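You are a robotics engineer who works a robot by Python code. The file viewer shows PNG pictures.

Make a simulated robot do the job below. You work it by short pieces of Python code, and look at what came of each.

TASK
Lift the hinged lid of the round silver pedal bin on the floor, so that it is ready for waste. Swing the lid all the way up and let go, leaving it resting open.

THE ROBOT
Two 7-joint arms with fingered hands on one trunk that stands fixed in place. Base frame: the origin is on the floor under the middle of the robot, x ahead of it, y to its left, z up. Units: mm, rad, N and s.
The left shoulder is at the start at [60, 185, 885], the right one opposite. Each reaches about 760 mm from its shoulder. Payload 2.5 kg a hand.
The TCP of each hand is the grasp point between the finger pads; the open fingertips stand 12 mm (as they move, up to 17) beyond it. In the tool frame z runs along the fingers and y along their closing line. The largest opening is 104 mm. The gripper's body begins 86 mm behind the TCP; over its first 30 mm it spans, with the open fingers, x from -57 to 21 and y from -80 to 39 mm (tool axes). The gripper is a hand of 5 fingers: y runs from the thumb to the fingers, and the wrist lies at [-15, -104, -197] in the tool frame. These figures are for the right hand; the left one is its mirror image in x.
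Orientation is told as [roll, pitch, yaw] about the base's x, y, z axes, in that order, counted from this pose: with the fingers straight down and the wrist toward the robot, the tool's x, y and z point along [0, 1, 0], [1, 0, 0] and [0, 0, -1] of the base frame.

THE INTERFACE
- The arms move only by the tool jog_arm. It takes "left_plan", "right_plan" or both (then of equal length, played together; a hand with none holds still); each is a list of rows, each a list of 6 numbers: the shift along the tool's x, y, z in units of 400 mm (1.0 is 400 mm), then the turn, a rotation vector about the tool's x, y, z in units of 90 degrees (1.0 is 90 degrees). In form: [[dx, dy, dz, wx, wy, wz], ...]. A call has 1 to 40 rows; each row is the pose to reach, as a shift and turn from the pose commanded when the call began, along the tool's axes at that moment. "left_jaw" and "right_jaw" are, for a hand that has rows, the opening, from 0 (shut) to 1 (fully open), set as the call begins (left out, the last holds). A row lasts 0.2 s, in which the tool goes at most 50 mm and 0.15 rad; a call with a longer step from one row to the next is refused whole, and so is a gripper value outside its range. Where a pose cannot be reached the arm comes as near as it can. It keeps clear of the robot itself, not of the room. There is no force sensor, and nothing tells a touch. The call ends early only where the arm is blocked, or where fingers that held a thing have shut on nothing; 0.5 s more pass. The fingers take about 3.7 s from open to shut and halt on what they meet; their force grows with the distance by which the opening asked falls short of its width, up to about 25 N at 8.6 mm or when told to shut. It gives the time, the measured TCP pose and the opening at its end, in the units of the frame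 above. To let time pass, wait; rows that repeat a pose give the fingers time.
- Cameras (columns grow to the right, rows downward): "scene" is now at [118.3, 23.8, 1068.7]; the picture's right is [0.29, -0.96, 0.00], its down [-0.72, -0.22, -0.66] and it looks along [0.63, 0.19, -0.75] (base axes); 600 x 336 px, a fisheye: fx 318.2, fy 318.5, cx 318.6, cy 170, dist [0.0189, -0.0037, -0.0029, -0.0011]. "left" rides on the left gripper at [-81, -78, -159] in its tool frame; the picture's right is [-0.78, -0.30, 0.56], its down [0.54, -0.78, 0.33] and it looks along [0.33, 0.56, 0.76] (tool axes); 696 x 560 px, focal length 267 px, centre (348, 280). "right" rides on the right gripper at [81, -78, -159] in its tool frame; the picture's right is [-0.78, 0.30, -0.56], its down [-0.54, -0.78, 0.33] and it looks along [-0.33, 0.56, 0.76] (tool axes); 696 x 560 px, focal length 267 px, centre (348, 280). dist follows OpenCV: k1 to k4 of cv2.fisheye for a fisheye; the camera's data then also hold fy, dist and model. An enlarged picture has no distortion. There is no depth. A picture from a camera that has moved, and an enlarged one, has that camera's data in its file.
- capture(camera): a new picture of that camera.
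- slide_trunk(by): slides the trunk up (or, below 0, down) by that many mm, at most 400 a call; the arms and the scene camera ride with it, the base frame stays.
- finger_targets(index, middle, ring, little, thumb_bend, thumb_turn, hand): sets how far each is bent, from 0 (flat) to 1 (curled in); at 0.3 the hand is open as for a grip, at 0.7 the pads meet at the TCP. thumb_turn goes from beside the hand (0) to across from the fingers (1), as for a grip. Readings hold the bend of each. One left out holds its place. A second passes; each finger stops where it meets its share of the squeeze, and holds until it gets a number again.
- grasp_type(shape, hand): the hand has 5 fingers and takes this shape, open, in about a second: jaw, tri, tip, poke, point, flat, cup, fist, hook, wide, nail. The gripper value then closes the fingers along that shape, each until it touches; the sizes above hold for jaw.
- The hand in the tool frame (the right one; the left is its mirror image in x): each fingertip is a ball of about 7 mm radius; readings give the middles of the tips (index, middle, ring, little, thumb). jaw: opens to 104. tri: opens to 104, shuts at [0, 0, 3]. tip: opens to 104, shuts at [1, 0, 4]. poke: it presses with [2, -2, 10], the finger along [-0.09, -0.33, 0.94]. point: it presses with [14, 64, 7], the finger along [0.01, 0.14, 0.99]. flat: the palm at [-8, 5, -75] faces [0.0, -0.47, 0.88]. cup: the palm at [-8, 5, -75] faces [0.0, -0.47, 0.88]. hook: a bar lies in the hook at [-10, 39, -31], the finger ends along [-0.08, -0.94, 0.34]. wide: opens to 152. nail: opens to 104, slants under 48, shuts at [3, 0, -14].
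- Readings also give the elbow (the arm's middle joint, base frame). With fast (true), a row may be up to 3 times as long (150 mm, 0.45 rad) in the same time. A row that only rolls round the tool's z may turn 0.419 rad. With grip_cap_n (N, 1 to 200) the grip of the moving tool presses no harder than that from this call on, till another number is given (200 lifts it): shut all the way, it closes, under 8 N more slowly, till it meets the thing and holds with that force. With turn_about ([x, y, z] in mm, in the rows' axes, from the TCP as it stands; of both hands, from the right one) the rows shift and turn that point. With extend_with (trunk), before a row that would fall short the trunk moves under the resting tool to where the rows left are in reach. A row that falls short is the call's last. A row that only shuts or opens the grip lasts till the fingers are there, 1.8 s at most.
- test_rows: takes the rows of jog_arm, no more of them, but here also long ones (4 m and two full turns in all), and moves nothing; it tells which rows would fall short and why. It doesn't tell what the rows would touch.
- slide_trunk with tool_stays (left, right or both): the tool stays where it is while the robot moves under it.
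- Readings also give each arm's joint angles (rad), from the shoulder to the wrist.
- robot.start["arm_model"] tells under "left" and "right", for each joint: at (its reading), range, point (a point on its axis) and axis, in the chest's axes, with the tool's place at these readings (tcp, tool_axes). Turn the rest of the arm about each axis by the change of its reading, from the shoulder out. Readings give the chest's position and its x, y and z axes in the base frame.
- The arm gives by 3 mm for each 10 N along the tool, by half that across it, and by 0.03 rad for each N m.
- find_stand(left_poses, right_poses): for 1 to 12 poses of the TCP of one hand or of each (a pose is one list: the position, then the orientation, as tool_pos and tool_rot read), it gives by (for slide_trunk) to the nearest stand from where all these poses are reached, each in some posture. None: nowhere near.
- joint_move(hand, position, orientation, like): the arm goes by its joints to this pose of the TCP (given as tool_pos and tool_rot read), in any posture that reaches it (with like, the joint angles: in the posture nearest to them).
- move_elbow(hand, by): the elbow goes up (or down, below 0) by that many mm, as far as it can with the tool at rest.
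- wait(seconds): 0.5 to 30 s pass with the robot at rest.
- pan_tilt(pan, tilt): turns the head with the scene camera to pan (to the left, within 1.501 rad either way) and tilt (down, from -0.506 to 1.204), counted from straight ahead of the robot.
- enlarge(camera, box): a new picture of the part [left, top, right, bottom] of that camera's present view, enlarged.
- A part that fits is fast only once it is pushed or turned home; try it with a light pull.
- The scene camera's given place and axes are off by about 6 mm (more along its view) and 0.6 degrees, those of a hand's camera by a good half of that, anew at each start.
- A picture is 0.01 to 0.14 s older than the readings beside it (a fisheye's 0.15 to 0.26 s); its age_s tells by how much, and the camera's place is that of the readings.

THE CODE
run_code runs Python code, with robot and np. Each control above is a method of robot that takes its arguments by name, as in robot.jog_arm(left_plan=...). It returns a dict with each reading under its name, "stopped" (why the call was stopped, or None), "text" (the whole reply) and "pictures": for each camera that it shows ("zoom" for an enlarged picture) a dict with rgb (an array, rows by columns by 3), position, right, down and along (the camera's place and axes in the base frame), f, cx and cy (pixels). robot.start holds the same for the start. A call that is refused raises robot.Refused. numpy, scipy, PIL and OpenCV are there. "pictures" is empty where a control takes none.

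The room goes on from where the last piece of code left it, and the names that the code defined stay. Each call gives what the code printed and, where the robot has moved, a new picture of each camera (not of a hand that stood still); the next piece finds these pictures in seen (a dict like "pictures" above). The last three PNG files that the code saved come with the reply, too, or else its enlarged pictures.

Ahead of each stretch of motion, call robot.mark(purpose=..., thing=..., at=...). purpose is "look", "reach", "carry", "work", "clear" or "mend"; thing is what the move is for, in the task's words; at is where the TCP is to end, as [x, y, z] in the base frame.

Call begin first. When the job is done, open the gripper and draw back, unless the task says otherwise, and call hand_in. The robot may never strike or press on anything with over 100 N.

Request:
begin()

```text
The code runs in /workdir/runs/start0.
t: 0.0
left_tool_pos: [448.8, 194.4, 799.6]
left_tool_rot: [0.0, 0.0, 0.003]
left_grip_width: 103.8
left_shape: jaw
left_bend: [0.3, 0.3, 0.3, 0.3, 0.3, 0.97]
left_fingertips: [[-5.6, 58.1, 2.9], [11.2, 59.4, 3.5], [28.1, 59.5, 0.0], [43.7, 57.1, -19.3], [0.3, -59.3, 0.9]]
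left_joint angles: [-0.466, 2.272, 0.663, 2.059, 1.592, -0.96, 1.049]
left_elbow: [154.3, 379.9, 1042.6]
right_tool_pos: [504.2, -215.4, 759.4]
right_tool_rot: [-0.001, -0.001, -0.002]
right_grip_width: 103.5
right_shape: jaw
right_bend: [0.3, 0.3, 0.3, 0.3, 0.3, 0.97]
right_fingertips: [[6.0, 58.6, 3.4], [-10.5, 59.3, 3.9], [-27.9, 59.3, -0.2], [-42.7, 57.6, -18.5], [0.4, -58.5, 2.6]]
right_joint angles: [1.19, 0.888, -0.792, 1.85, -2.152, 1.614, -2.438]
right_elbow: [231.8, -383.2, 828.6]
trunk travel left (down, up): [-280.0, 660.0]
chest position: [-0.1, 0.3, 884.7]
chest axes: [[1.0, 0.0, 0.0], [0.0, 1.0, 0.0], [0.0, 0.0, 1.0]]
head pan, tilt: [0.297, 0.855]
at 0 s; pictures: scene, right, left
```

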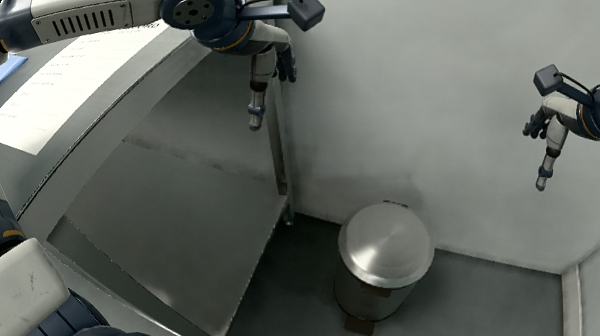

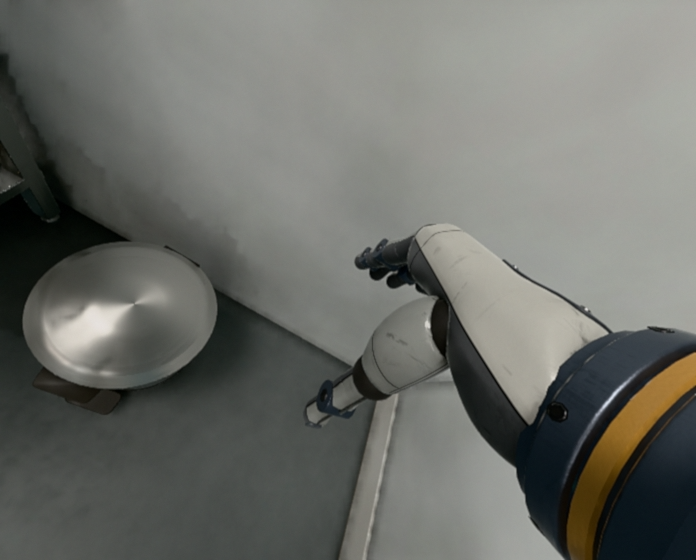

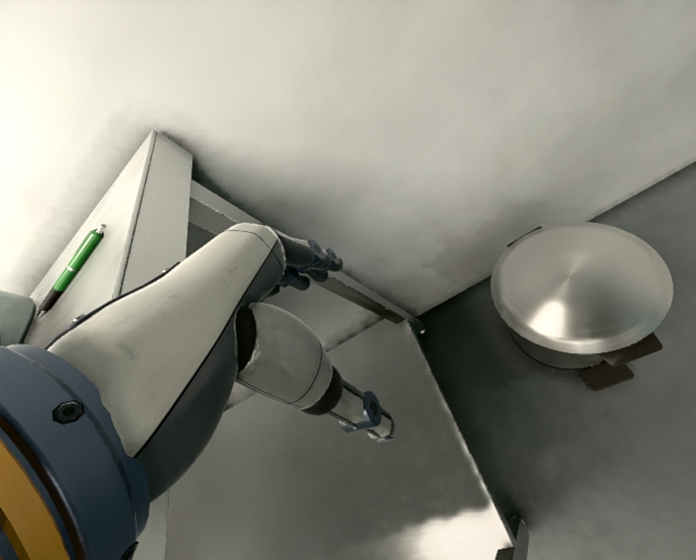

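```python
import json
from PIL import Image
print({k:(v if k not in('pictures',) else None) for k,v in robot.start.items() if k!='text'})
for k,p in robot.start['pictures'].items():
    print(k,{a:b for a,b in p.items() if a!='rgb'})
Z={}
Z['scene']=robot.enlarge(camera='scene',box=[310,185,460,336])['pictures']['zoom']
Z['right']=robot.enlarge(camera='right',box=[10,220,230,430])['pictures']['zoom']
Z['left']=robot.enlarge(camera='left',box=[475,200,695,410])['pictures']['zoom']
for k,p in Z.items():
    print(k,p['rgb'].shape,{a:b for a,b in p.items() if a!='rgb'})
```

```text
{'stopped': None, 't': 0.0, 'left_tool_pos': [448.8, 194.4, 799.6], 'left_tool_rot': [0.0, 0.0, 0.003], 'left_grip_width': 103.8, 'left_shape': 'jaw', 'left_bend': [0.3, 0.3, 0.3, 0.3, 0.3, 0.97], 'left_fingertips': [[-5.6, 58.1, 2.9], [11.2, 59.4, 3.5], [28.1, 59.5, 0.0], [43.7, 57.1, -19.3], [0.3, -59.3, 0.9]], 'left_joint angles': [-0.466, 2.272, 0.663, 2.059, 1.592, -0.96, 1.049], 'left_elbow': [154.3, 379.9, 1042.6], 'right_tool_pos': [504.2, -215.4, 759.4], 'right_tool_rot': [-0.001, -0.001, -0.002], 'right_grip_width': 103.5, 'right_shape': 'jaw', 'right_bend': [0.3, 0.3, 0.3, 0.3, 0.3, 0.97], 'right_fingertips': [[6.0, 58.6, 3.4], [-10.5, 59.3, 3.9], [-27.9, 59.3, -0.2], [-42.7, 57.6, -18.5], [0.4, -58.5, 2.6]], 'right_joint angles': [1.19, 0.888, -0.792, 1.85, -2.152, 1.614, -2.438], 'right_elbow': [231.8, -383.2, 828.6], 'trunk travel left (down, up)': [-280.0, 660.0], 'chest position': [-0.1, 0.3, 884.7], 'chest axes': [[1.0, 0.0, 0.0], [0.0, 1.0, 0.0], [0.0, 0.0, 1.0]], 'head pan, tilt': [0.297, 0.855], 'pictures': None, 'arm_model': {'left': {'at': [-0.46635, 2.27207, 0.66305, 2.05896, 1.59261, -0.95941, 1.04859], 'range': [[-1.15192, 2.96706], [-0.40143, 2.56563], [-2.56563, 2.56563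], [0.03491, 2.51327], [-2.86234, 2.86234], [-2.00713, 2.00713], [-3.00197, 3.00197]], 'point': [[60.0, 126.2, 0.0], [60.0, 185.0, 0.0], [83.5, 246.9, 46.7], [156.6, 383.4, 156.9], [226.3, 334.1, 150.0], [345.2, 208.8, 112.5], [378.3, 208.8, 68.6]], 'axis': [[0.0, -1.0, 0.0], [0.8932, 0.0, -0.4496], [-0.2901, -0.7641, -0.5763], [0.279, 0.5085, -0.8146], [-0.6725, 0.709, 0.2122], [-0.6914, -0.4996, -0.5219], [-0.6022, -0.0007, 0.7984]], 'slides': [False, False, False, False, False, False, False], 'tcp': [449.7, 193.9, -84.7], 'tool_axes': [[-0.0011, 1.0, 0.0], [1.0, 0.0011, 0.0004], [0.0004, 0.0, -1.0]]}, 'right': {'at': [1.18997, 0.8882, -0.79308, 1.85005, -2.15217, 1.61373, -2.4391], 'range': [[-1.15192, 2.96706], [-0.40143, 2.56563], [-2.56563, 2.56563], [0.03491, 2.51327], [-2.86234, 2.86234], [-2.00713, 2.00713], [-3.00197, 3.00197]], 'point': [[60.0, -126.2, 0.0], [60.0, -185.0, 0.0], [107.4, -247.9, -19.0], [233.6, -385.5, -54.4], [297.6, -344.2, -15.4], [400.6, -230.0, 71.8], [433.7, -230.0, 27.9]], 'axis': [[0.0, -1.0, 0.0], [-0.3718, 0.0, -0.9283], [0.5855, -0.776, -0.2345], [-0.2406, -0.4426, 0.8639], [0.5827, 0.6459, 0.4932], [-0.5166, 0.7629, -0.3887], [0.6018, 0.0006, -0.7986]], 'slides': [False, False, False, False, False, False, False], 'tcp': [505.0, -214.9, -125.5], 'tool_axes': [[-0.0008, 1.0, 0.0002], [1.0, 0.0008, 0.0], [0.0, 0.0002, -1.0]]}}}
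scene {'position': array([ 118.3,   23.8, 1068.7]), 'right': array([ 0.2919, -0.9564,  0.    ]), 'down': array([-0.7215, -0.2202, -0.6565]), 'along': array([ 0.6279,  0.1916, -0.7544]), 'f': 318.2, 'cx': 318.6, 'cy': 170.0, 'fy': 318.5, 'dist': array([ 0.0189, -0.0037, -0.0029, -0.0011]), 'model': 'fisheye', 'age_s': 0.244}
right {'position': array([ 426.4, -134.1,  917.6]), 'right': array([ 0.2975, -0.7749,  0.5578]), 'down': array([-0.7759, -0.5366, -0.3317]), 'along': array([ 0.5563, -0.334 , -0.7609]), 'f': 266.7, 'cx': 348.0, 'cy': 280.0, 'age_s': 0.024}
left {'position': array([371.1, 112.4, 958.3]), 'right': array([-0.2948, -0.776 , -0.5577]), 'down': array([-0.7777,  0.5339, -0.3318]), 'along': array([ 0.5552,  0.3358, -0.7609]), 'f': 266.7, 'cx': 348.0, 'cy': 280.0, 'age_s': 0.045}
scene (600, 600, 3) {'position': array([ 118.3,   23.8, 1068.7]), 'right': array([ 0.2919, -0.9564,  0.    ]), 'down': array([-0.7215, -0.2202, -0.6565]), 'along': array([ 0.6279,  0.1916, -0.7544]), 'f': 1056.6, 'cx': 38.3, 'cy': -49.8, 'age_s': 0.244}
right (560, 696, 3) {'position': array([ 426.4, -134.1,  917.6]), 'right': array([ 0.2975, -0.7749,  0.5578]), 'down': array([-0.7759, -0.5366, -0.3317]), 'along': array([ 0.5563, -0.334 , -0.7609]), 'f': 711.1, 'cx': 928.0, 'cy': 160.0, 'age_s': 0.024}
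left (560, 696, 3) {'position': array([371.1, 112.4, 958.3]), 'right': array([-0.2948, -0.776 , -0.5577]), 'down': array([-0.7777,  0.5339, -0.3318]), 'along': array([ 0.5552,  0.3358, -0.7609]), 'f': 711.1, 'cx': -232.0, 'cy': 213.3, 'age_s': 0.045}
at 0 s; pictures: 002_zoom.png, 003_zoom.png, 004_zoom.png
```

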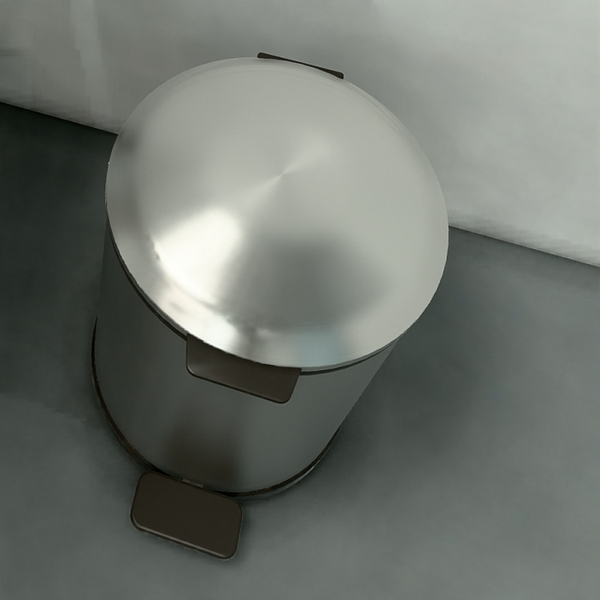

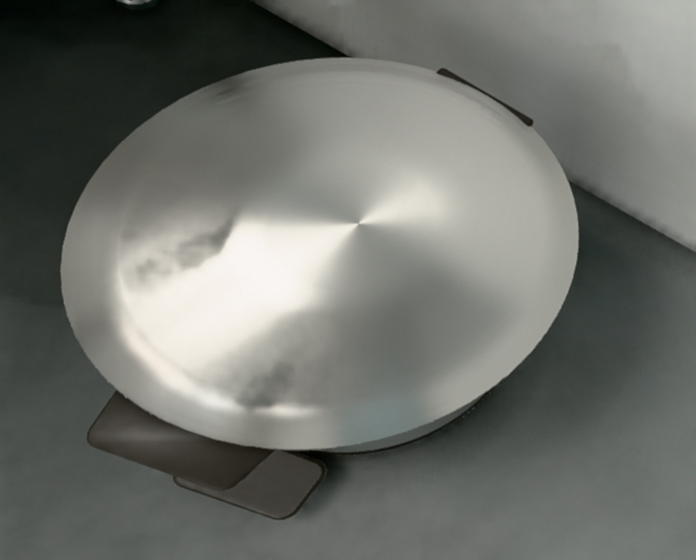

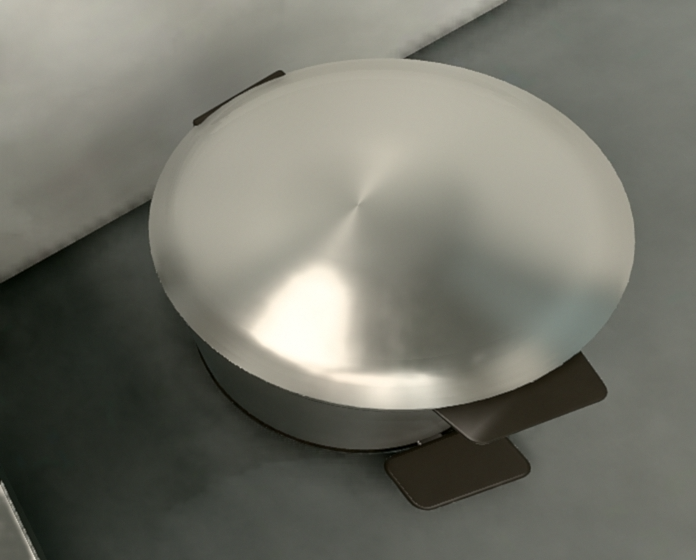

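```python
def ray(p,uv):
    d=p['right']*(uv[0]-p['cx'])/p['f']+p['down']*(uv[1]-p['cy'])/p['f']+p['along']
    return np.array(p['position'],float),d/np.linalg.norm(d)
def proj(p,X):
    v=np.array(X,float)-p['position']
    return np.array([p['cx']+p['f']*(v@p['right'])/(v@p['along']),p['cy']+p['f']*(v@p['down'])/(v@p['along'])]).T
def tri(obs):
    A=np.zeros((3,3));b=np.zeros(3)
    for p,uv in obs:
        o,d=ray(p,uv);M=np.eye(3)-np.outer(d,d);A+=M;b+=M@o
    X=np.linalg.solve(A,b)
    return X.round(1),[(proj(p,X)-uv).round(1) for p,uv in obs]
def onz(p,uv,z):
    o,d=ray(p,uv);return (o+d*(z-o[2])/d[2]).round(1)
S,R,L=Z['scene'],Z['right'],Z['left']
pts={'apex':[(283,174),(358,224),(358,204)],
'hingeL':[(259,53),(440,69),(194,123)],
'hingeR':[(344,74),(533,123),(284,71)],
'tabrootL':[(187,335),(117,392),(436,410)],
'tabrootR':[(301,369),(275,451),(582,352)],
'tabL':[(187,374),(84,441),(478,447)],
'tabR':[(288,405),(232,492),(611,396)],
'pedL':[(128,528),(170,484),(417,513)],
'pedR':[(234,562),(289,523),(535,473)]}
for k,v in pts.items():
    print(k,tri(list(zip((S,R,L),v))), tri(list(zip((R,L),v[1:])))[0])
print('wall',onz(S,(0,101),0),onz(S,(600,267),0),onz(R,(250,0),0),onz(R,(696,252),0),onz(L,(0,283),0),onz(L,(505,0),0))
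```

```text
apex (array([525.7, -33.6, 395.7]), [array([-0.7,  1.6]), array([-6.4,  7.6]), array([-6.5, -8.3])]) [526.  -33.6 391.5]
hingeL (array([ 6.476e+02, -5.000e-01,  3.651e+02]), [array([-1.9,  2.3]), array([-5. ,  5.4]), array([-3.4, -8.2])]) [6.496e+02 2.000e-01 3.579e+02]
hingeR (array([646.1, -69.1, 366.9]), [array([-1.2,  2. ]), array([-4.9,  5.9]), array([-4.6, -8.1])]) [647.7 -69.3 361.2]
tabrootL (array([406.6,   5.9, 358.8]), [array([1.3, 3.3]), array([-13.7,  11. ]), array([-11.2, -11.8])]) [405.9   5.4 352.3]
tabrootR (array([406.2, -70.7, 359.5]), [array([1.4, 3.2]), array([-11.3,  11.2]), array([-13.6, -12.1])]) [405.5 -71.9 352.6]
tabL (array([382. ,   1.4, 356.7]), [array([0.2, 3. ]), array([-15. ,  13.5]), array([-12.3, -13.9])]) [381.    1.3 349.6]
tabR (array([382.1, -66.2, 355.2]), [array([1.2, 3.6]), array([-13. ,  12.6]), array([-14.9, -13.8])]) [381.  -67.5 347.2]
pedL (array([353.6,  13.8,  36.5]), [array([-0.3,  5.2]), array([-10.9,   6. ]), array([ -5.7, -11.6])]) [350.2  14.2   7.5]
pedR (array([353.3, -78.2,  44.7]), [array([-0.8,  4.4]), array([-10. ,   8.8]), array([ -8.6, -13.3])]) [350.3 -80.   18.8]
wall [766.4 269.3   0. ] [ 755.  -406.3    0. ] [763.3 261.8   0. ] [ 760.4 -274.3    0. ] [747.2 245.    0. ] [ 744.5 -373.6    0. ]
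at 0 s; pictures: none, as the robot has not moved
```

```python
Z['s_tab']=robot.enlarge(camera='scene',box=[350,262,406,318])['pictures']['zoom']
Z['s_hinge']=robot.enlarge(camera='scene',box=[368,182,424,238])['pictures']['zoom']
Z['l_tab']=robot.enlarge(camera='left',box=[565,310,681,404])['pictures']['zoom']
```

```text
at 0 s; pictures: 005_zoom.png, 006_zoom.png, 007_zoom.png
```

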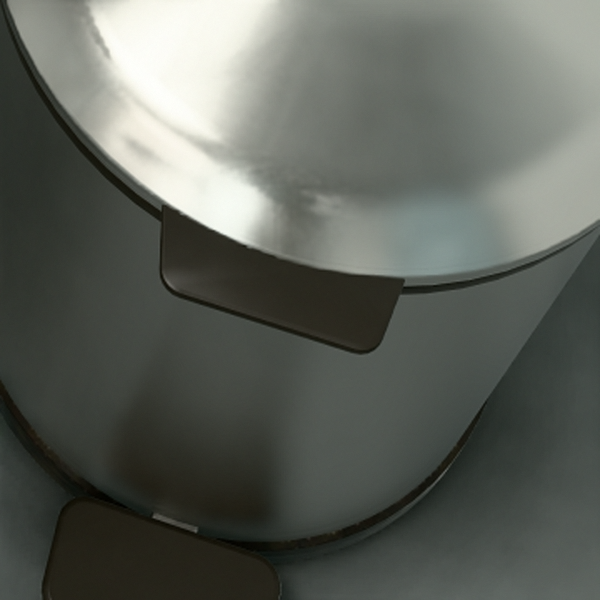

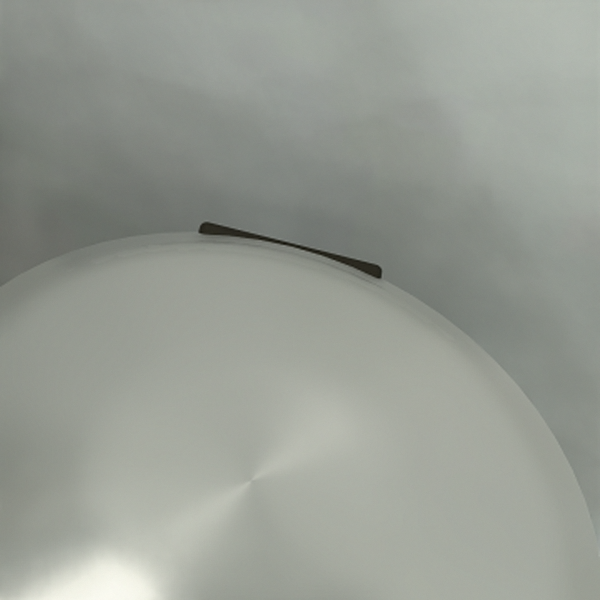

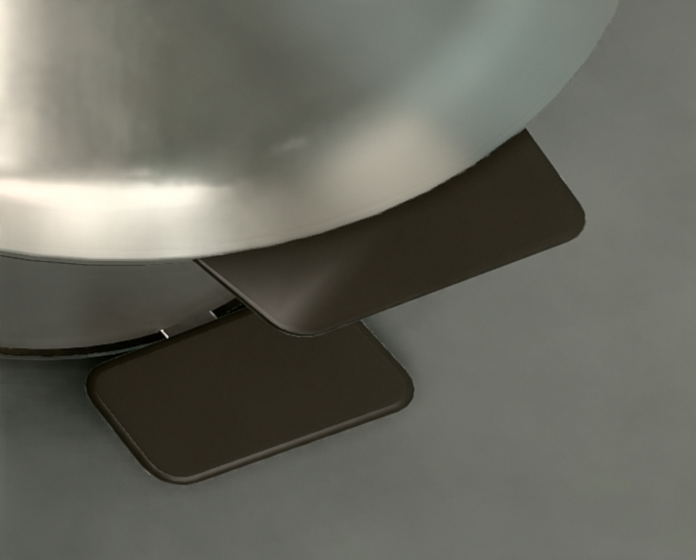

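```python
import cv2
from scipy.optimize import least_squares
from scipy.spatial.transform import Rotation as Rot
P0=robot.start['pictures']
Z['s_tl']=robot.enlarge(camera='scene',box=[0,0,320,250])['pictures']['zoom']
Z['s_leg']=robot.enlarge(camera='scene',box=[250,160,330,240])['pictures']['zoom']
Z['l_leg']=robot.enlarge(camera='left',box=[360,280,476,374])['pictures']['zoom']
for k in ('s_tl','s_leg','l_leg'):
    p=Z[k];print(k,p['rgb'].shape,{a:b for a,b in p.items() if a!='rgb'})
```

```text
s_tl (600, 600, 3) {'position': array([ 118.3,   23.8, 1068.7]), 'right': array([ 0.2919, -0.9564,  0.    ]), 'down': array([-0.7215, -0.2202, -0.6565]), 'along': array([ 0.6279,  0.1916, -0.7544]), 'f': 236.1, 'cx': 506.1, 'cy': 506.1, 'age_s': 0.244}
s_leg (600, 600, 3) {'position': array([ 118.3,   23.8, 1068.7]), 'right': array([ 0.2919, -0.9564,  0.    ]), 'down': array([-0.7215, -0.2202, -0.6565]), 'along': array([ 0.6279,  0.1916, -0.7544]), 'f': 2238.2, 'cx': 507.8, 'cy': 81.8, 'age_s': 0.244}
l_leg (560, 696, 3) {'position': array([371.1, 112.4, 958.3]), 'right': array([-0.2948, -0.776 , -0.5577]), 'down': array([-0.7777,  0.5339, -0.3318]), 'along': array([ 0.5552,  0.3358, -0.7609]), 'f': 1588.6, 'cx': -69.0, 'cy': 0.0, 'age_s': 0.045}
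at 0 s; pictures: 008_zoom.png, 009_zoom.png, 010_zoom.png
```

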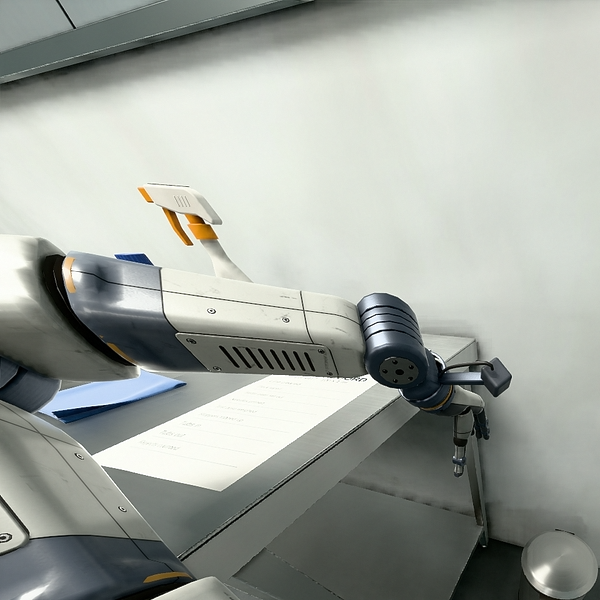

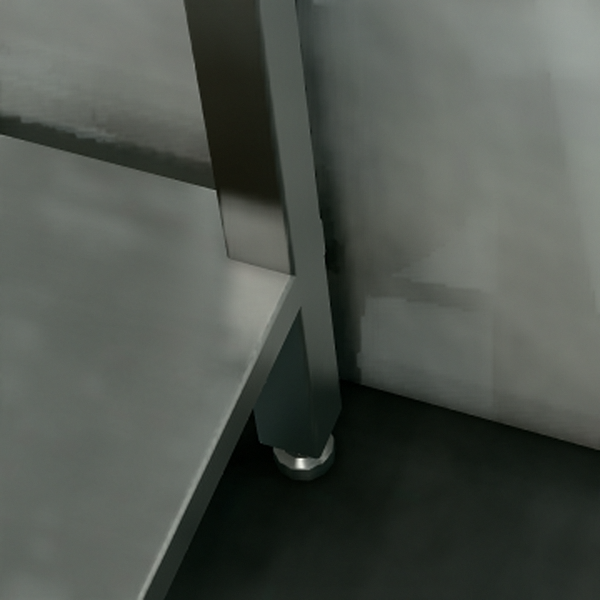

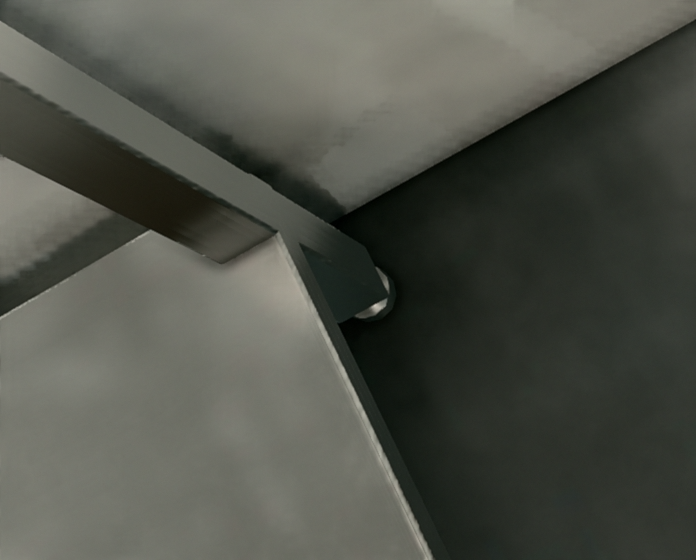

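```python
print('table corner',tri([(Z['s_tl'],(476,338)),(P0['left'],(155,131))]))
print('shelf corner',tri([(Z['s_leg'],(293,276)),(Z['l_leg'],(277,233))]))
def pert(p,d):
    Rm=Rot.from_rotvec(d[3:]).as_matrix()
    q=dict(p);q['position']=p['position']+d[:3]
    for a in('right','down','along'):q[a]=Rm@p[a]
    return q
rimS=[(106,190),(112,235),(140,290),(187,335),(245,361),(301,369),(350,362),(400,335),(438,287),(449,230),(438,175),(120,130)]
rimR=[(61,272),(72,332),(117,392),(190,433),(275,451),(380,440),(480,394),(550,320),(579,230),(565,168),(75,205),(140,127)]
rimL=[(149,228),(165,295),(200,342),(290,392),(380,409),(436,410),(520,390),(582,352),(625,290),(635,240),(615,170),(560,112)]
def res(x,show=False):
    cs=[pert(p,x[6*i:6*i+6]) for i,p in enumerate((S,R,L))]
    cx,cy,zr,r,za,yaw,tw,hx,hw,hz,wx,wyaw=x[18:30]
    u=np.array([np.cos(yaw),np.sin(yaw),0]);v=np.array([-np.sin(yaw),np.cos(yaw),0]);c=np.array([cx,cy,0]);ez=np.array([0,0,1.])
    M={'apex':c+za*ez,'hingeL':c+hx*u+hw*v+hz*ez,'hingeR':c+hx*u-hw*v+hz*ez,
       'tabrootL':c-np.sqrt(r*r-tw*tw)*u+tw*v+zr*ez,'tabrootR':c-np.sqrt(r*r-tw*tw)*u-tw*v+zr*ez}
    o=[]
    for k,X in M.items():
        for cam,uv in zip(cs,pts[k]): o+=list((proj(cam,X)-uv)/1.2)
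    for cam,rim in zip(cs,(rimS,rimR,rimL)):
        for uv in rim:
            oo,d=ray(cam,uv);X=oo+d*(zr-oo[2])/d[2];o.append((np.linalg.norm(X[:2]-c[:2])-r)/1.5)
    for cam,uvs in zip(cs,([(0,101),(600,267)],[(250,0),(696,252)],[(0,283),(505,0)])):
        for uv in uvs:
            oo,d=ray(cam,uv);X=oo-d*oo[2]/d[2];o.append((X[0]-wx-wyaw*X[1])/2.5)
    o+=list((proj(pert(Z['s_tl'],x[:6]),x[30:33])-(476,338))/1.)+list((proj(pert(P0['left'],x[12:18]),x[30:33])-(155,131))/1.)
    o+=list((proj(pert(Z['s_leg'],x[:6]),x[33:36])-(293,276))/3.)+list((proj(pert(Z['l_leg'],x[12:18]),x[33:36])-(277,233))/3.)
    if show: print(np.round(o,1))
    o+=list(x[0:3]/4)+list(x[3:6]/0.007)
    for i in(1,2): o+=list(x[6*i:6*i+3]/2.3)+list(x[6*i+3:6*i+6]/0.0045)
    return np.array(o)
x0=np.r_[np.zeros(18),526,-33,360,125,395,0,38,125,35,362,755,0,750,270,800,700,270,180]
s=least_squares(res,x0,x_scale='jac');res(s.x,True)
sd=np.sqrt(np.diag(np.linalg.inv(s.jac.T@s.jac)))
np.set_printoptions(suppress=True,linewidth=160)
print(s.x[:18].reshape(3,6).round(4))
for n,a,b in zip('cx,cy,zr,r,za,yaw,tw,hx,hw,hz,wx,wyaw,tx,ty,tz,sx,sy,sz'.split(','),s.x[18:],sd[18:]):print(n,round(a,3),round(b,3))
cs=[pert(p,s.x[6*i:6*i+6]) for i,p in enumerate((S,R,L))]
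for k in('tabL','tabR','pedL','pedR'):print(k,tri(list(zip(cs,pts[k]))))
BA0=s.x.copy()
```

```text
table corner (array([722.4, 284.1, 909.8]), [array([-1.1,  0.9]), array([-0.2, -3.3])])
shelf corner (array([656.5, 293.2, 255.1]), [array([-9.5, -1.3]), array([ 7.3, -5.8])])
[-0.3 -0.6  0.8 -0.3  0.4  0.8 -0.5 -0.1 -0.4 -0.4  0.2 -0.  -0.   0.4
 -0.3 -0.2 -0.6 -0.1  0.9 -0.7 -0.1 -0.2 -0.7 -0.1  0.4  0.4 -0.8 -0.1
 -0.4 -0.4 -0.7 -0.2  0.2  0.6 -0.  -0.2 -0.3 -0.8 -0.4 -0.1  0.9 -0.2
 -0.2  0.   0.  -0.2  0.  -0.4 -1.3 -2.1 -0.   1.3  0.2 -0.1  0.1  0.7
  1.3 -0.2 -0.8  0.1  0.4  0.2 -0.4 -0.2  0.   0.1  0.1 -0.1 -0.4 -0.4
  0.4  0.4  0.1 -0.  -0.   0.  -0.6 -0.1  0.5 -0.5]
[[-0.9294 -2.7488  2.52    0.0011  0.0055  0.0105]
 [-3.5907  0.0208  2.2146  0.0018  0.0055 -0.0005]
 [ 3.898   0.888  -3.1341  0.0015 -0.0062 -0.0013]]
cx 526.125 2.678
cy -31.614 2.255
zr 355.565 5.063
r 126.068 1.055
za 391.571 4.914
yaw -0.006 0.003
tw 38.494 0.397
hx 122.461 1.499
hw 34.657 0.456
hz 360.543 5.435
wx 754.519 3.669
wyaw 0.006 0.005
tx 738.549 21.207
ty 293.725 10.481
tz 905.794 4.153
sx 691.008 7.228
sy 315.186 5.11
sz 189.956 12.95
tabL (array([381.3,   3. , 352.7]), [array([-0.6, -0.5]), array([-0.3,  1.7]), array([-0.6, -0.8])])
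tabR (array([381.6, -65. , 351.2]), [array([0.1, 0.7]), array([-1.2,  0.4]), array([-0.7, -1.3])])
pedL (array([352.3,  15.8,  26.8]), [array([-0.9,  1.3]), array([ 0.3, -3.3]), array([3.2, 0.2])])
pedR (array([352.2, -77. ,  35.6]), [array([-1.8,  1.1]), array([-0.6, -0.9]), array([ 2.1, -1.9])])
at 0 s; pictures: none, as the robot has not moved
```

```python
AM=robot.start['arm_model']['right']
R0=np.array([[0,1,0],[1,0,0],[0,0,-1.]]).T
def Rof(rpy): return Rot.from_euler('xyz',rpy).as_matrix()@R0
def rpyof(Rm): return Rot.from_matrix(Rm@R0.T).as_euler('xyz')
CH=np.array([0,0,884.7])
def fk(q,full=False):
    Rm=np.eye(3);t=np.zeros(3);P=[]
    for i in range(7):
        a=np.array(AM['axis'][i]);a=a/np.linalg.norm(a);p=np.array(AM['point'][i])
        P.append(Rm@p+t+CH)
        Ri=Rot.from_rotvec(a*(q[i]-AM['at'][i])).as_matrix()
        t=Rm@(p-Ri@p)+t;Rm=Rm@Ri
    out=(Rm@np.array(AM['tcp'])+t+CH,Rm@np.array(AM['tool_axes']).T)
    return out+(np.array(P),) if full else out
lo,hi=np.array(AM['range']).T
def ik(p,Rm,q0,w=0.3):
    def f(q):
        a,B=fk(q);return np.r_[a-p,300*Rot.from_matrix(B@Rm.T).as_rotvec(),w*(q-q0)]
    s=least_squares(f,np.clip(q0,lo+1e-3,hi-1e-3),bounds=(lo,hi))
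    return s.x,np.linalg.norm(s.fun[:6])
def rows_of(p0,Rs,poses):
    return [list(Rs.T@(np.array(p)-p0)/400)+list(Rot.from_matrix(Rs.T@Rm).as_rotvec()/(np.pi/2)) for p,Rm in poses]
cur_p=np.array(robot.start['right_tool_pos']);cur_R=Rof(robot.start['right_tool_rot'])
q_start=np.array(robot.start['right_joint angles'])
H=np.array([648,-32,355.]);TAB=np.array([390,-31,353.])
def Ry(d): return Rot.from_euler('y',d,degrees=True).as_matrix()
def Rz(d): return Rot.from_euler('z',d,degrees=True).as_matrix()
def Rx(d): return Rot.from_euler('x',d,degrees=True).as_matrix()
for yaw in(0,20,40,60,90):
  for pit in(-35,-45,-55,-65):
    Rm=Rz(yaw)@Ry(pit)@R0
    q,e=ik(TAB,Rm,q_start)
    P=fk(q,True)[2]
    print(yaw,pit,round(e,1),q.round(2),'elbow',P[3].round(),'wrist',P[5].round())
for pit in(-40,-50,-60):
    r=robot.test_rows(right_plan=rows_of(cur_p,cur_R,[(TAB+[-45,0,0],Ry(pit)@R0),(TAB,Ry(pit)@R0)]))
    print(pit,r['text'])
```

```text
0 -35 109.3 [-0.07  0.09 -0.41  0.85 -2.86 -0.55 -3.  ] elbow [  60. -200.  614.] wrist [ 214. -144.  411.]
0 -45 92.7 [ 0.24 -0.12 -0.41  0.03 -2.86 -1.2  -3.  ] elbow [ 140. -146.  629.] wrist [ 191. -120.  375.]
0 -55 91.1 [ 0.21 -0.11 -0.4   0.03 -2.86 -1.35 -3.  ] elbow [ 135. -147.  627.] wrist [ 180. -122.  372.]
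0 -65 98.5 [ 0.2  -0.11 -0.39  0.03 -2.86 -1.48 -3.  ] elbow [ 131. -148.  626.] wrist [ 172. -124.  370.]
20 -35 57.7 [-0.03  0.29 -0.64  1.08 -2.86 -0.37 -3.  ] elbow [  67. -250.  622.] wrist [ 237. -163.  444.]
20 -45 48.6 [ 0.28 -0.06 -0.7   0.03 -2.86 -1.17 -3.  ] elbow [ 149. -155.  631.] wrist [ 213. -146.  378.]
20 -55 38.6 [ 0.26 -0.05 -0.69  0.03 -2.86 -1.32 -3.  ] elbow [ 143. -158.  629.] wrist [ 202. -151.  375.]
20 -65 48.3 [ 0.24 -0.05 -0.67  0.03 -2.86 -1.45 -3.  ] elbow [ 140. -159.  627.] wrist [ 194. -153.  372.]
40 -35 5.2 [ 0.09  0.42 -0.91  1.11 -2.86 -0.38 -3.  ] elbow [  96. -281.  634.] wrist [ 251. -174.  454.]
40 -45 4.6 [ 0.13  0.33 -0.94  0.84 -2.86 -0.74 -3.  ] elbow [ 105. -258.  628.] wrist [ 239. -183.  418.]
40 -55 0.4 [ 0.3   0.07 -1.22  0.16 -2.63 -1.29 -2.97] elbow [ 146. -186.  628.] wrist [ 230. -185.  381.]
40 -65 29.9 [ 0.26  0.06 -0.96  0.15 -2.86 -1.41 -2.98] elbow [ 141. -185.  626.] wrist [ 219. -184.  378.]
60 -35 0.0 [ 0.48  0.49 -1.48  0.9  -2.82 -0.65 -2.77] elbow [ 175. -295.  666.] wrist [ 304. -211.  455.]
60 -45 0.0 [ 0.44  0.31 -1.44  0.49 -2.83 -1.04 -2.76] elbow [ 174. -249.  647.] wrist [ 296. -223.  419.]
60 -55 20.5 [ 0.43  0.15 -1.54  0.15 -2.67 -1.35 -2.77] elbow [ 173. -206.  640.] wrist [ 282. -226.  404.]
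60 -65 48.7 [ 0.4   0.15 -1.51  0.15 -2.63 -1.47 -2.8 ] elbow [ 166. -205.  637.] wrist [ 269. -225.  398.]
90 -35 17.5 [ 0.73  0.13 -2.33  0.15 -2.57 -1.3  -2.51] elbow [ 229. -206.  674.] wrist [ 391. -226.  471.]
90 -45 41.3 [ 0.68  0.16 -2.25  0.15 -2.54 -1.41 -2.56] elbow [ 220. -211.  668.] wrist [ 374. -237.  459.]
90 -55 66.6 [ 0.64  0.17 -2.1   0.15 -2.6  -1.51 -2.6 ] elbow [ 212. -214.  663.] wrist [ 358. -243.  449.]
90 -65 92.8 [ 0.59  0.18 -1.87  0.15 -2.74 -1.61 -2.61] elbow [ 204. -216.  658.] wrist [ 343. -245.  439.]
-40 right hand would fall short: row 1, 2 (row 1: joint 5 at its end (1 is at the shoulder); short by 306.0 mm and 0.454 rad; another posture of the arm reaches the last pose; with extend_with the robot looks for a place from which the rows are in reach)
right fingertips at the last pose, as now bent (base frame): [[436.0, -24.0, 388.0], [438.0, -41.0, 388.0], [435.0, -58.0, 391.0], [422.0, -73.0, 404.0], [346.0, -30.0, 314.0]]
-50 right hand would fall short: row 1, 2 (row 1: joint 5 at its end (1 is at the shoulder); short by 323.0 mm and 0.593 rad; another posture of the arm reaches the last pose; with extend_with the robot looks for a place from which the rows are in reach)
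right fingertips at the last pose, as now bent (base frame): [[429.0, -24.0, 396.0], [431.0, -41.0, 396.0], [428.0, -58.0, 398.0], [412.0, -73.0, 409.0], [353.0, -30.0, 307.0]]
-60 right hand would fall short: row 1, 2 (row 1: joint 5 at its end (1 is at the shoulder); short by 338.0 mm and 0.75 rad; the last pose is in reach with the trunk moved by -100.0 mm; with extend_with the robot looks for a place from which the rows are in reach)
right fingertips at the last pose, as now bent (base frame): [[422.0, -24.0, 402.0], [423.0, -41.0, 402.0], [420.0, -58.0, 404.0], [402.0, -73.0, 412.0], [362.0, -30.0, 301.0]]
at 0 s; pictures: scene
```

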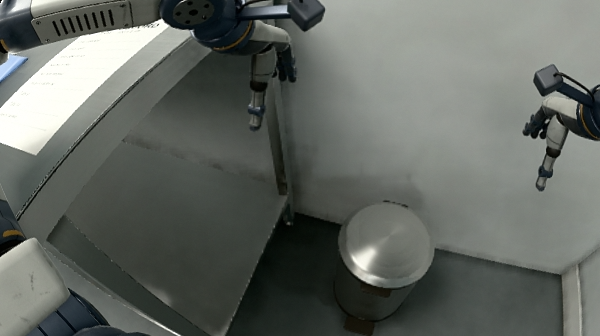

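```python
print('right corner',onz(P0['right'],(375,385),0),onz(P0['right'],(338,560),0))
TIP=np.array([-11,59.3,3.9])  # middle fingertip centre in tool frame
def Rup(yaw,pit): return Rz(yaw)@Ry(pit)@np.array([[0,-1,0],[0,0,-1],[1,0,0.]]).T
def smooth(s): return s*s*(3-2*s)
def trap(n,a=0.2):
    t=np.arange(1,n+1)/n;v=1/(1-a)
    return np.where(t<a,v*t*t/(2*a),np.where(t>1-a,1-v*(1-t)**2/(2*a),v*(t-a/2)))
def approach(yaw,pit,tip_end,n=24):
    Re=Rup(yaw,pit);pe=tip_end-Re@TIP
    rv=Rot.from_matrix(cur_R.T@Re).as_rotvec()
    if rv[2]>0: rv=rv/np.linalg.norm(rv)*(np.linalg.norm(rv)-2*np.pi)
    return [(cur_p+(pe-cur_p)*s,cur_R@Rot.from_rotvec(rv*s).as_matrix()) for s in trap(n,0.15)],rv
for yaw,pit in((10,5),(15,0),(20,5),(10,15)):
    poses,rv=approach(yaw,pit,np.array([345,-31,335.]))
    print('== yaw,pit',yaw,pit,np.degrees(np.linalg.norm(rv)),rv)
    Re=poses[-1][1]
    tip0=np.array([393,-31,342.])
    sw=[(H+Ry(a)@(tip0-H)-Re@TIP,Re) for a in range(0,111,10)]
    q=q_start.copy()
    for i,(p,Rm) in enumerate(poses+sw):
        q,e=ik(p,Rm,q);P=fk(q,True)[2]
        if i%3==2 and yaw==10 and pit==5: print(i,round(e,1),q.round(2),'elb',P[3].round(),'wr',P[5].round(),'tip',(p+Rm@TIP).round(),'thumb',(p+Rm@[0,-59,2]).round())
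    print(robot.test_rows(right_plan=rows_of(cur_p,cur_R,poses+sw))['text'])
Z['r_f']=robot.enlarge(camera='right',box=[290,200,520,440])['pictures']['zoom']
Z['s_f']=robot.enlarge(camera='scene',box=[490,80,600,200])['pictures']['zoom']
Z['s_lf']=robot.enlarge(camera='scene',box=[210,15,330,135])['pictures']['zoom']
```

```text
right corner [ 735.1 -819.5    0. ] [ 207.6 -839.2    0. ]
== yaw,pit 10 5 187.410793590101 [-0.19651781 -2.20472272 -2.40823522]
2 0.0 [ 1.16  0.89 -0.86  1.94 -2.21  1.59 -2.53] elb [ 232. -385.  824.] wr [ 389. -208.  934.] tip [ 555. -207.  735.] thumb [ 436. -214.  735.]
5 0.0 [ 1.11  0.86 -1.06  2.1  -2.41  1.55 -2.75] elb [ 234. -378.  809.] wr [ 358. -159.  876.] tip [ 530. -162.  681.] thumb [ 420. -208.  687.]
8 0.0 [ 1.06  0.79 -1.32  2.19 -2.68  1.54 -2.97] elb [ 240. -364.  789.] wr [ 319. -116.  809.] tip [ 498. -120.  621.] thumb [ 410. -196.  643.]
11 0.0 [ 1.31  0.64 -1.93  2.18 -2.86  1.46 -2.94] elb [ 278. -332.  820.] wr [277. -85. 738.] tip [461. -84. 555.] thumb [ 403. -176.  604.]
14 0.3 [ 1.56  0.13 -2.57  2.07 -2.86  1.4  -2.68] elb [ 329. -208.  864.] wr [235. -66. 666.] tip [423. -58. 487.] thumb [ 395. -145.  564.]
17 42.8 [ 1.34 -0.03 -2.57  1.92 -2.86  1.5  -3.  ] elb [ 319. -165.  807.] wr [197. -31. 620.] tip [387. -42. 421.] thumb [ 383. -105.  522.]
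20 155.7 [ 1.59 -0.4  -2.57  2.13 -2.51  1.45 -3.  ] elb [305. -70. 872.] wr [147.  -1. 676.] tip [356. -33. 359.] thumb [365. -60. 475.]
23 201.9 [ 1.66 -0.4  -2.57  2.24 -2.55  1.41 -3.  ] elb [305. -70. 889.] wr [142. -18. 693.] tip [345. -31. 335.] thumb [355. -40. 453.]
26 154.0 [ 1.99 -0.4  -2.57  2.34 -2.59  1.22 -3.  ] elb [290. -70. 968.] wr [179. -34. 735.] tip [404. -31. 430.] thumb [414. -40. 548.]
29 119.8 [ 2.4  -0.4  -2.57  2.37 -2.64  0.91 -3.  ] elb [ 237.  -70. 1054.] wr [223. -39. 795.] tip [474. -31. 542.] thumb [484. -40. 660.]
32 177.7 [ 2.58 -0.4  -2.57  2.24 -2.62  0.7  -3.  ] elb [ 204.  -70. 1083.] wr [262. -18. 834.] tip [591. -31. 604.] thumb [601. -40. 722.]
35 285.8 [ 2.47 -0.4  -2.57  2.04 -2.57  0.73 -3.  ] elb [ 226.  -70. 1065.] wr [295.  13. 827.] tip [723. -31. 599.] thumb [733. -40. 717.]
right hand would fall short: row 16, 17, 18, 19, 20, 21, 22, 23, 24, 25, 26, 27, 28, 29 (row 16: joint 3, 5 at its end (1 is at the shoulder); short by 17.0 mm and 0.122 rad; another posture of the arm reaches the last pose; with extend_with the robot looks for a place from which the rows are in reach)
right fingertips at the last pose, as now bent (base frame): [[725.0, -47.0, 600.0], [723.0, -30.0, 599.0], [716.0, -14.0, 600.0], [695.0, -2.0, 603.0], [733.0, -39.0, 717.0]]
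== yaw,pit 15 0 190.62641777746745 [-0.31206849 -2.341198   -2.34322947]
right hand would fall short: row 14, 15, 16, 17, 18, 19, 20, 21, 22, 23, 24, 25, 26, 27, 28, 29, 30, 31, 32 (row 14: joint 3, 5 at its end (1 is at the shoulder); short by 10.0 mm and 0.087 rad; another posture of the arm reaches the last pose; with extend_with the robot looks for a place from which the rows are in reach)
right fingertips at the last pose, as now bent (base frame): [[727.0, -46.0, 600.0], [723.0, -30.0, 599.0], [715.0, -14.0, 599.0], [693.0, -5.0, 601.0], [724.0, -41.0, 717.0]]
== yaw,pit 20 5 194.7498321013625 [-0.40582827 -2.27889864 -2.4890361 ]
right hand would fall short: row 13, 14, 15, 16, 17, 18, 19, 20, 21, 22, 23, 24, 25, 26, 27, 28, 29, 30 (row 13: joint 3, 5 at its end (1 is at the shoulder); short by 17.0 mm and 0.14 rad; another posture of the arm reaches the last pose; with extend_with the robot looks for a place from which the rows are in reach)
right fingertips at the last pose, as now bent (base frame): [[728.0, -46.0, 600.0], [723.0, -30.0, 599.0], [714.0, -15.0, 600.0], [691.0, -7.0, 603.0], [735.0, -37.0, 717.0]]
== yaw,pit 10 15 187.98268647073508 [-0.17790847 -1.9931723  -2.60000537]
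right hand would fall short: row 18, 19, 20, 21, 22, 23, 24, 25, 26, 36 (row 18: joint 3, 5, 7 at its end (1 is at the shoulder); short by 21.0 mm and 0.192 rad; the last pose is in reach with the trunk moved by -50.0 mm; with extend_with the robot looks for a place from which the rows are in reach)
right fingertips at the last pose, as now bent (base frame): [[726.0, -47.0, 600.0], [723.0, -30.0, 599.0], [717.0, -14.0, 600.0], [696.0, -2.0, 607.0], [754.0, -36.0, 714.0]]
at 0 s; pictures: scene, 019_zoom.png, 020_zoom.png, 021_zoom.png
```

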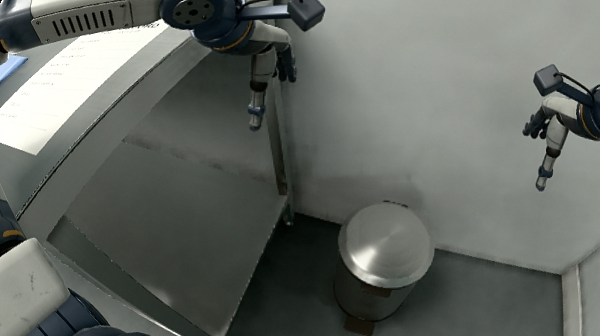

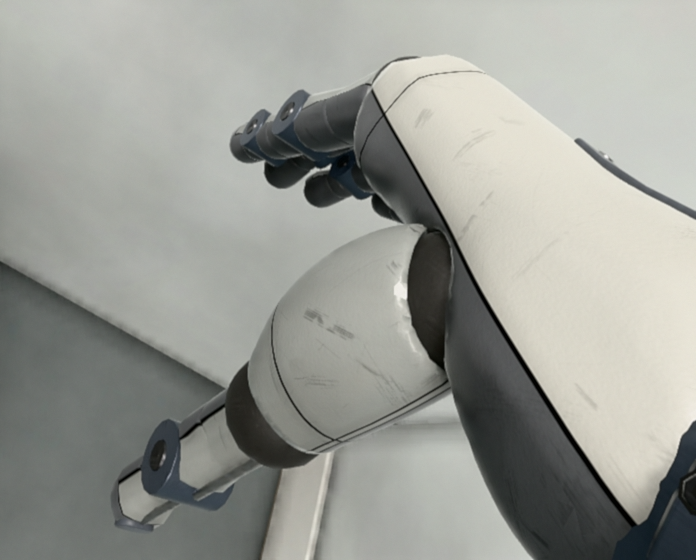

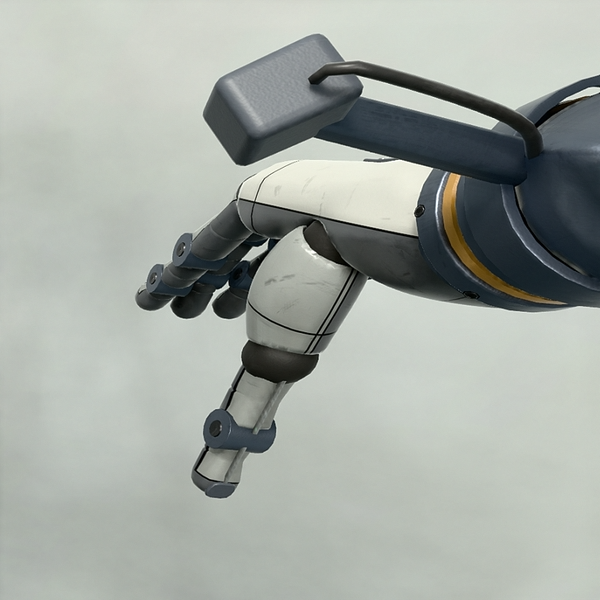

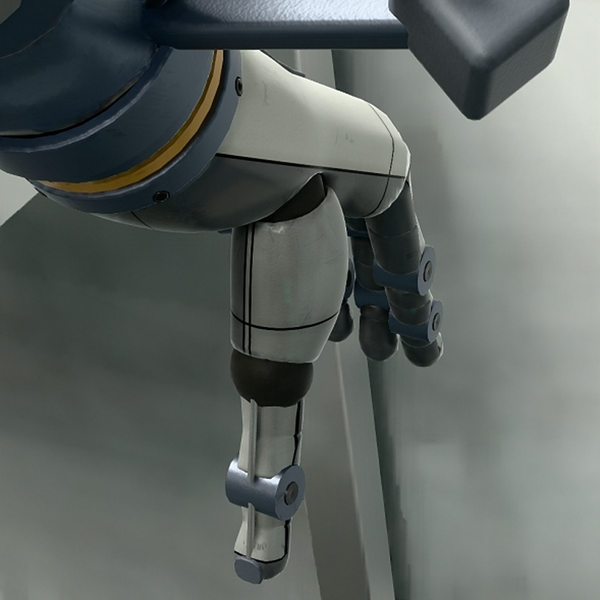

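```python
def approach(yaw,pit,tip_end,n=24):
    Re=Rup(yaw,pit);pe=tip_end-Re@TIP
    rv=Rot.from_matrix(cur_R.T@Re).as_rotvec()
    if rv[2]<0: rv=rv/np.linalg.norm(rv)*(np.linalg.norm(rv)-2*np.pi)
    return [(cur_p+(pe-cur_p)*s,cur_R@Rot.from_rotvec(rv*s).as_matrix()) for s in trap(n,0.15)],rv
for yaw,pit in((10,5),(10,0),(15,0),(20,5),(10,15),(15,-8)):
    poses,rv=approach(yaw,pit,np.array([345,-31,335.]))
    print('== yaw,pit',yaw,pit,np.degrees(np.linalg.norm(rv)),rv)
    Re=poses[-1][1]
    tip0=np.array([393,-31,342.])
    sw=[(H+Ry(a)@(tip0-H)-Re@TIP,Re) for a in range(0,111,10)]
    q=q_start.copy()
    for i,(p,Rm) in enumerate(poses+sw):
        q,e=ik(p,Rm,q);P=fk(q,True)[2]
        if i%3==2 and yaw==10 and pit==5: print(i,round(e,1),q.round(2),'elb',P[3].round(),'wr',P[5].round(),'tip',(p+Rm@TIP).round(),'thumb',(p+Rm@[0,-59,2]).round())
    print(robot.test_rows(right_plan=rows_of(cur_p,cur_R,poses+sw))['text'])
# finger joint positions in the tool frame
for nm,a,b in(('tip',(245,146),(149,297)),('dip',(256,122),(156,276)),('pip',(289,107),(183,247)),('thumb ip',(158,453),(216,429))):
    X,e=tri([(pert(Z['r_f'],BA0[6:12]),a),(pert(Z['s_f'],BA0[:6]),b)])
    print(nm,(cur_R.T@(X-cur_p)).round(1),e)
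```

```text
== yaw,pit 10 5 172.589206409899 [0.18097599 2.03035981 2.21777731]
2 0.0 [ 1.09  0.92 -0.76  1.92 -2.17  1.58 -2.22] elb [ 221. -391.  816.] wr [ 389. -230.  933.] tip [ 552. -223.  731.] thumb [ 436. -196.  736.]
5 0.0 [ 0.82  0.98 -0.7   2.08 -2.26  1.46 -1.73] elb [ 188. -402.  786.] wr [ 360. -226.  872.] tip [ 521. -212.  669.] thumb [ 419. -154.  690.]
8 0.0 [ 0.5   0.99 -0.65  2.19 -2.45  1.3  -1.22] elb [ 150. -404.  753.] wr [ 324. -217.  805.] tip [ 485. -194.  603.] thumb [ 407. -116.  647.]
11 0.0 [ 0.17  0.88 -0.6   2.23 -2.75  1.17 -0.76] elb [ 106. -387.  710.] wr [ 283. -197.  735.] tip [ 448. -168.  537.] thumb [398. -86. 607.]
14 20.6 [-0.36 -0.1   0.08  2.13 -2.86  1.08 -1.45] elb [ -16. -159.  626.] wr [ 241. -189.  657.] tip [ 413. -134.  472.] thumb [390. -64. 566.]
17 12.4 [-0.51 -0.4   0.11  1.96 -2.86  0.73 -1.37] elb [-45. -82. 658.] wr [ 200. -138.  591.] tip [380. -93. 411.] thumb [379. -51. 522.]
20 9.0 [-0.56 -0.4   0.01  1.69 -2.86  0.36 -0.96] elb [-56. -80. 664.] wr [169. -88. 533.] tip [354. -50. 356.] thumb [363. -43. 475.]
23 9.1 [-0.55 -0.4  -0.01  1.56 -2.86  0.21 -0.78] elb [-53. -79. 663.] wr [158. -67. 510.] tip [345. -31. 335.] thumb [355. -40. 453.]
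26 45.1 [-0.5  -0.4  -0.01  1.87 -2.86  0.55 -0.75] elb [-42. -79. 657.] wr [ 207. -100.  581.] tip [404. -31. 430.] thumb [414. -40. 548.]
29 83.9 [-0.23 -0.4   0.08  2.06 -2.86  0.99 -0.67] elb [ 23. -81. 638.] wr [ 275. -139.  671.] tip [474. -31. 542.] thumb [484. -40. 660.]
32 0.0 [ 1.23  0.49 -1.49  1.69 -2.65  1.14  1.22] elb [ 294. -294.  803.] wr [407. -59. 784.] tip [591. -31. 604.] thumb [601. -40. 722.]
35 0.0 [ 1.3   0.12 -1.44  0.77 -2.35  0.74  0.73] elb [ 321. -199.  816.] wr [539. -59. 780.] tip [723. -31. 599.] thumb [733. -40. 717.]
right hand would fall short: row 14, 15, 16, 17, 18, 19, 20, 21, 22, 23, 24, 25, 26, 27, 28, 29, 30, 31, 32 (row 14: joint 5 at its end (1 is at the shoulder); short by 18.0 mm and 0.122 rad; another posture of the arm reaches the last pose; with extend_with the robot looks for a place from which the rows are in reach)
right fingertips at the last pose, as now bent (base frame): [[725.0, -47.0, 600.0], [723.0, -30.0, 599.0], [716.0, -14.0, 600.0], [695.0, -2.0, 603.0], [733.0, -39.0, 717.0]]
== yaw,pit 10 0 172.89654808074962 [0.18961781 2.12858781 2.13052891]
right hand would fall short: row 14, 15, 16, 17, 18, 19, 20, 21, 22, 23, 24, 25, 26, 27, 28, 29, 30, 31, 32, 33, 34, 35, 36 (row 14: joint 5 at its end (1 is at the shoulder); short by 11.0 mm and 0.07 rad; another posture of the arm reaches the last pose; with extend_with the robot looks for a place from which the rows are in reach)
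right fingertips at the last pose, as now bent (base frame): [[725.0, -47.0, 600.0], [723.0, -30.0, 599.0], [716.0, -14.0, 599.0], [695.0, -2.0, 601.0], [723.0, -41.0, 717.0]]
== yaw,pit 15 0 169.37358222253255 [0.27727614 2.08017911 2.08198409]
right hand would fall short: row 17, 18, 19, 20, 21, 22, 23, 24, 25, 26, 27, 28, 29, 30, 31, 32, 33, 34, 35, 36 (row 17: the arm would meet the robot's body; short by 8.0 mm and 0.052 rad; another posture of the arm reaches the last pose; with extend_with the robot looks for a place from which the rows are in reach)
right fingertips at the last pose, as now bent (base frame): [[727.0, -46.0, 600.0], [723.0, -30.0, 599.0], [715.0, -14.0, 599.0], [693.0, -5.0, 601.0], [724.0, -41.0, 717.0]]
== yaw,pit 20 5 165.25016789863747 [0.34435558 1.93370325 2.1120102 ]
right hand would fall short: row 16, 17, 18, 19, 20, 21, 22, 23, 24, 25, 26, 27, 28, 29, 30, 31, 32, 33, 34, 35, 36 (row 16: joint 5 at its end (1 is at the shoulder); short by 13.0 mm and 0.087 rad; another posture of the arm reaches the last pose; with extend_with the robot looks for a place from which the rows are in reach)
right fingertips at the last pose, as now bent (base frame): [[728.0, -46.0, 600.0], [723.0, -30.0, 599.0], [714.0, -15.0, 600.0], [691.0, -7.0, 603.0], [735.0, -37.0, 717.0]]
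== yaw,pit 10 15 172.0173135292649 [0.1627987  1.82389214 2.37918687]
right hand would fall short: row 15, 16, 17, 18, 19, 20, 21, 22, 23, 24, 25, 26, 27, 36 (row 15: joint 5 at its end (1 is at the shoulder); short by 13.0 mm and 0.087 rad; the last pose is in reach with the trunk moved by -50.0 mm; with extend_with the robot looks for a place from which the rows are in reach)
right fingertips at the last pose, as now bent (base frame): [[726.0, -47.0, 600.0], [723.0, -30.0, 599.0], [717.0, -14.0, 600.0], [696.0, -2.0, 607.0], [754.0, -36.0, 714.0]]
== yaw,pit 15 -8 170.1490714747351 [0.29695224 2.22915786 1.93947522]
right hand would fall short: row 25 (row 25: the arm would meet the robot's body; short by 30.0 mm and 0.0 rad; another posture of the arm reaches the last pose; with extend_with the robot looks for a place from which the rows are in reach)
right fingertips at the last pose, as now bent (base frame): [[727.0, -46.0, 600.0], [723.0, -30.0, 599.0], [715.0, -14.0, 599.0], [693.0, -5.0, 598.0], [708.0, -45.0, 716.0]]
tip [ 5.4 59.1  2.7] [array([-0.4, -0.5]), array([0.4, 0.2])]
dip [  9.9  59.1 -10.6] [array([1. , 1.7]), array([-1.6, -0.6])]
pip [ 13.1  48.8 -35.8] [array([1.2, 1.8]), array([-1.6, -0.6])]
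thumb ip [  8.2 -53.  -18.5] [array([0.2, 0.2]), array([-0.3,  0. ])]
at 0 s; pictures: scene
```

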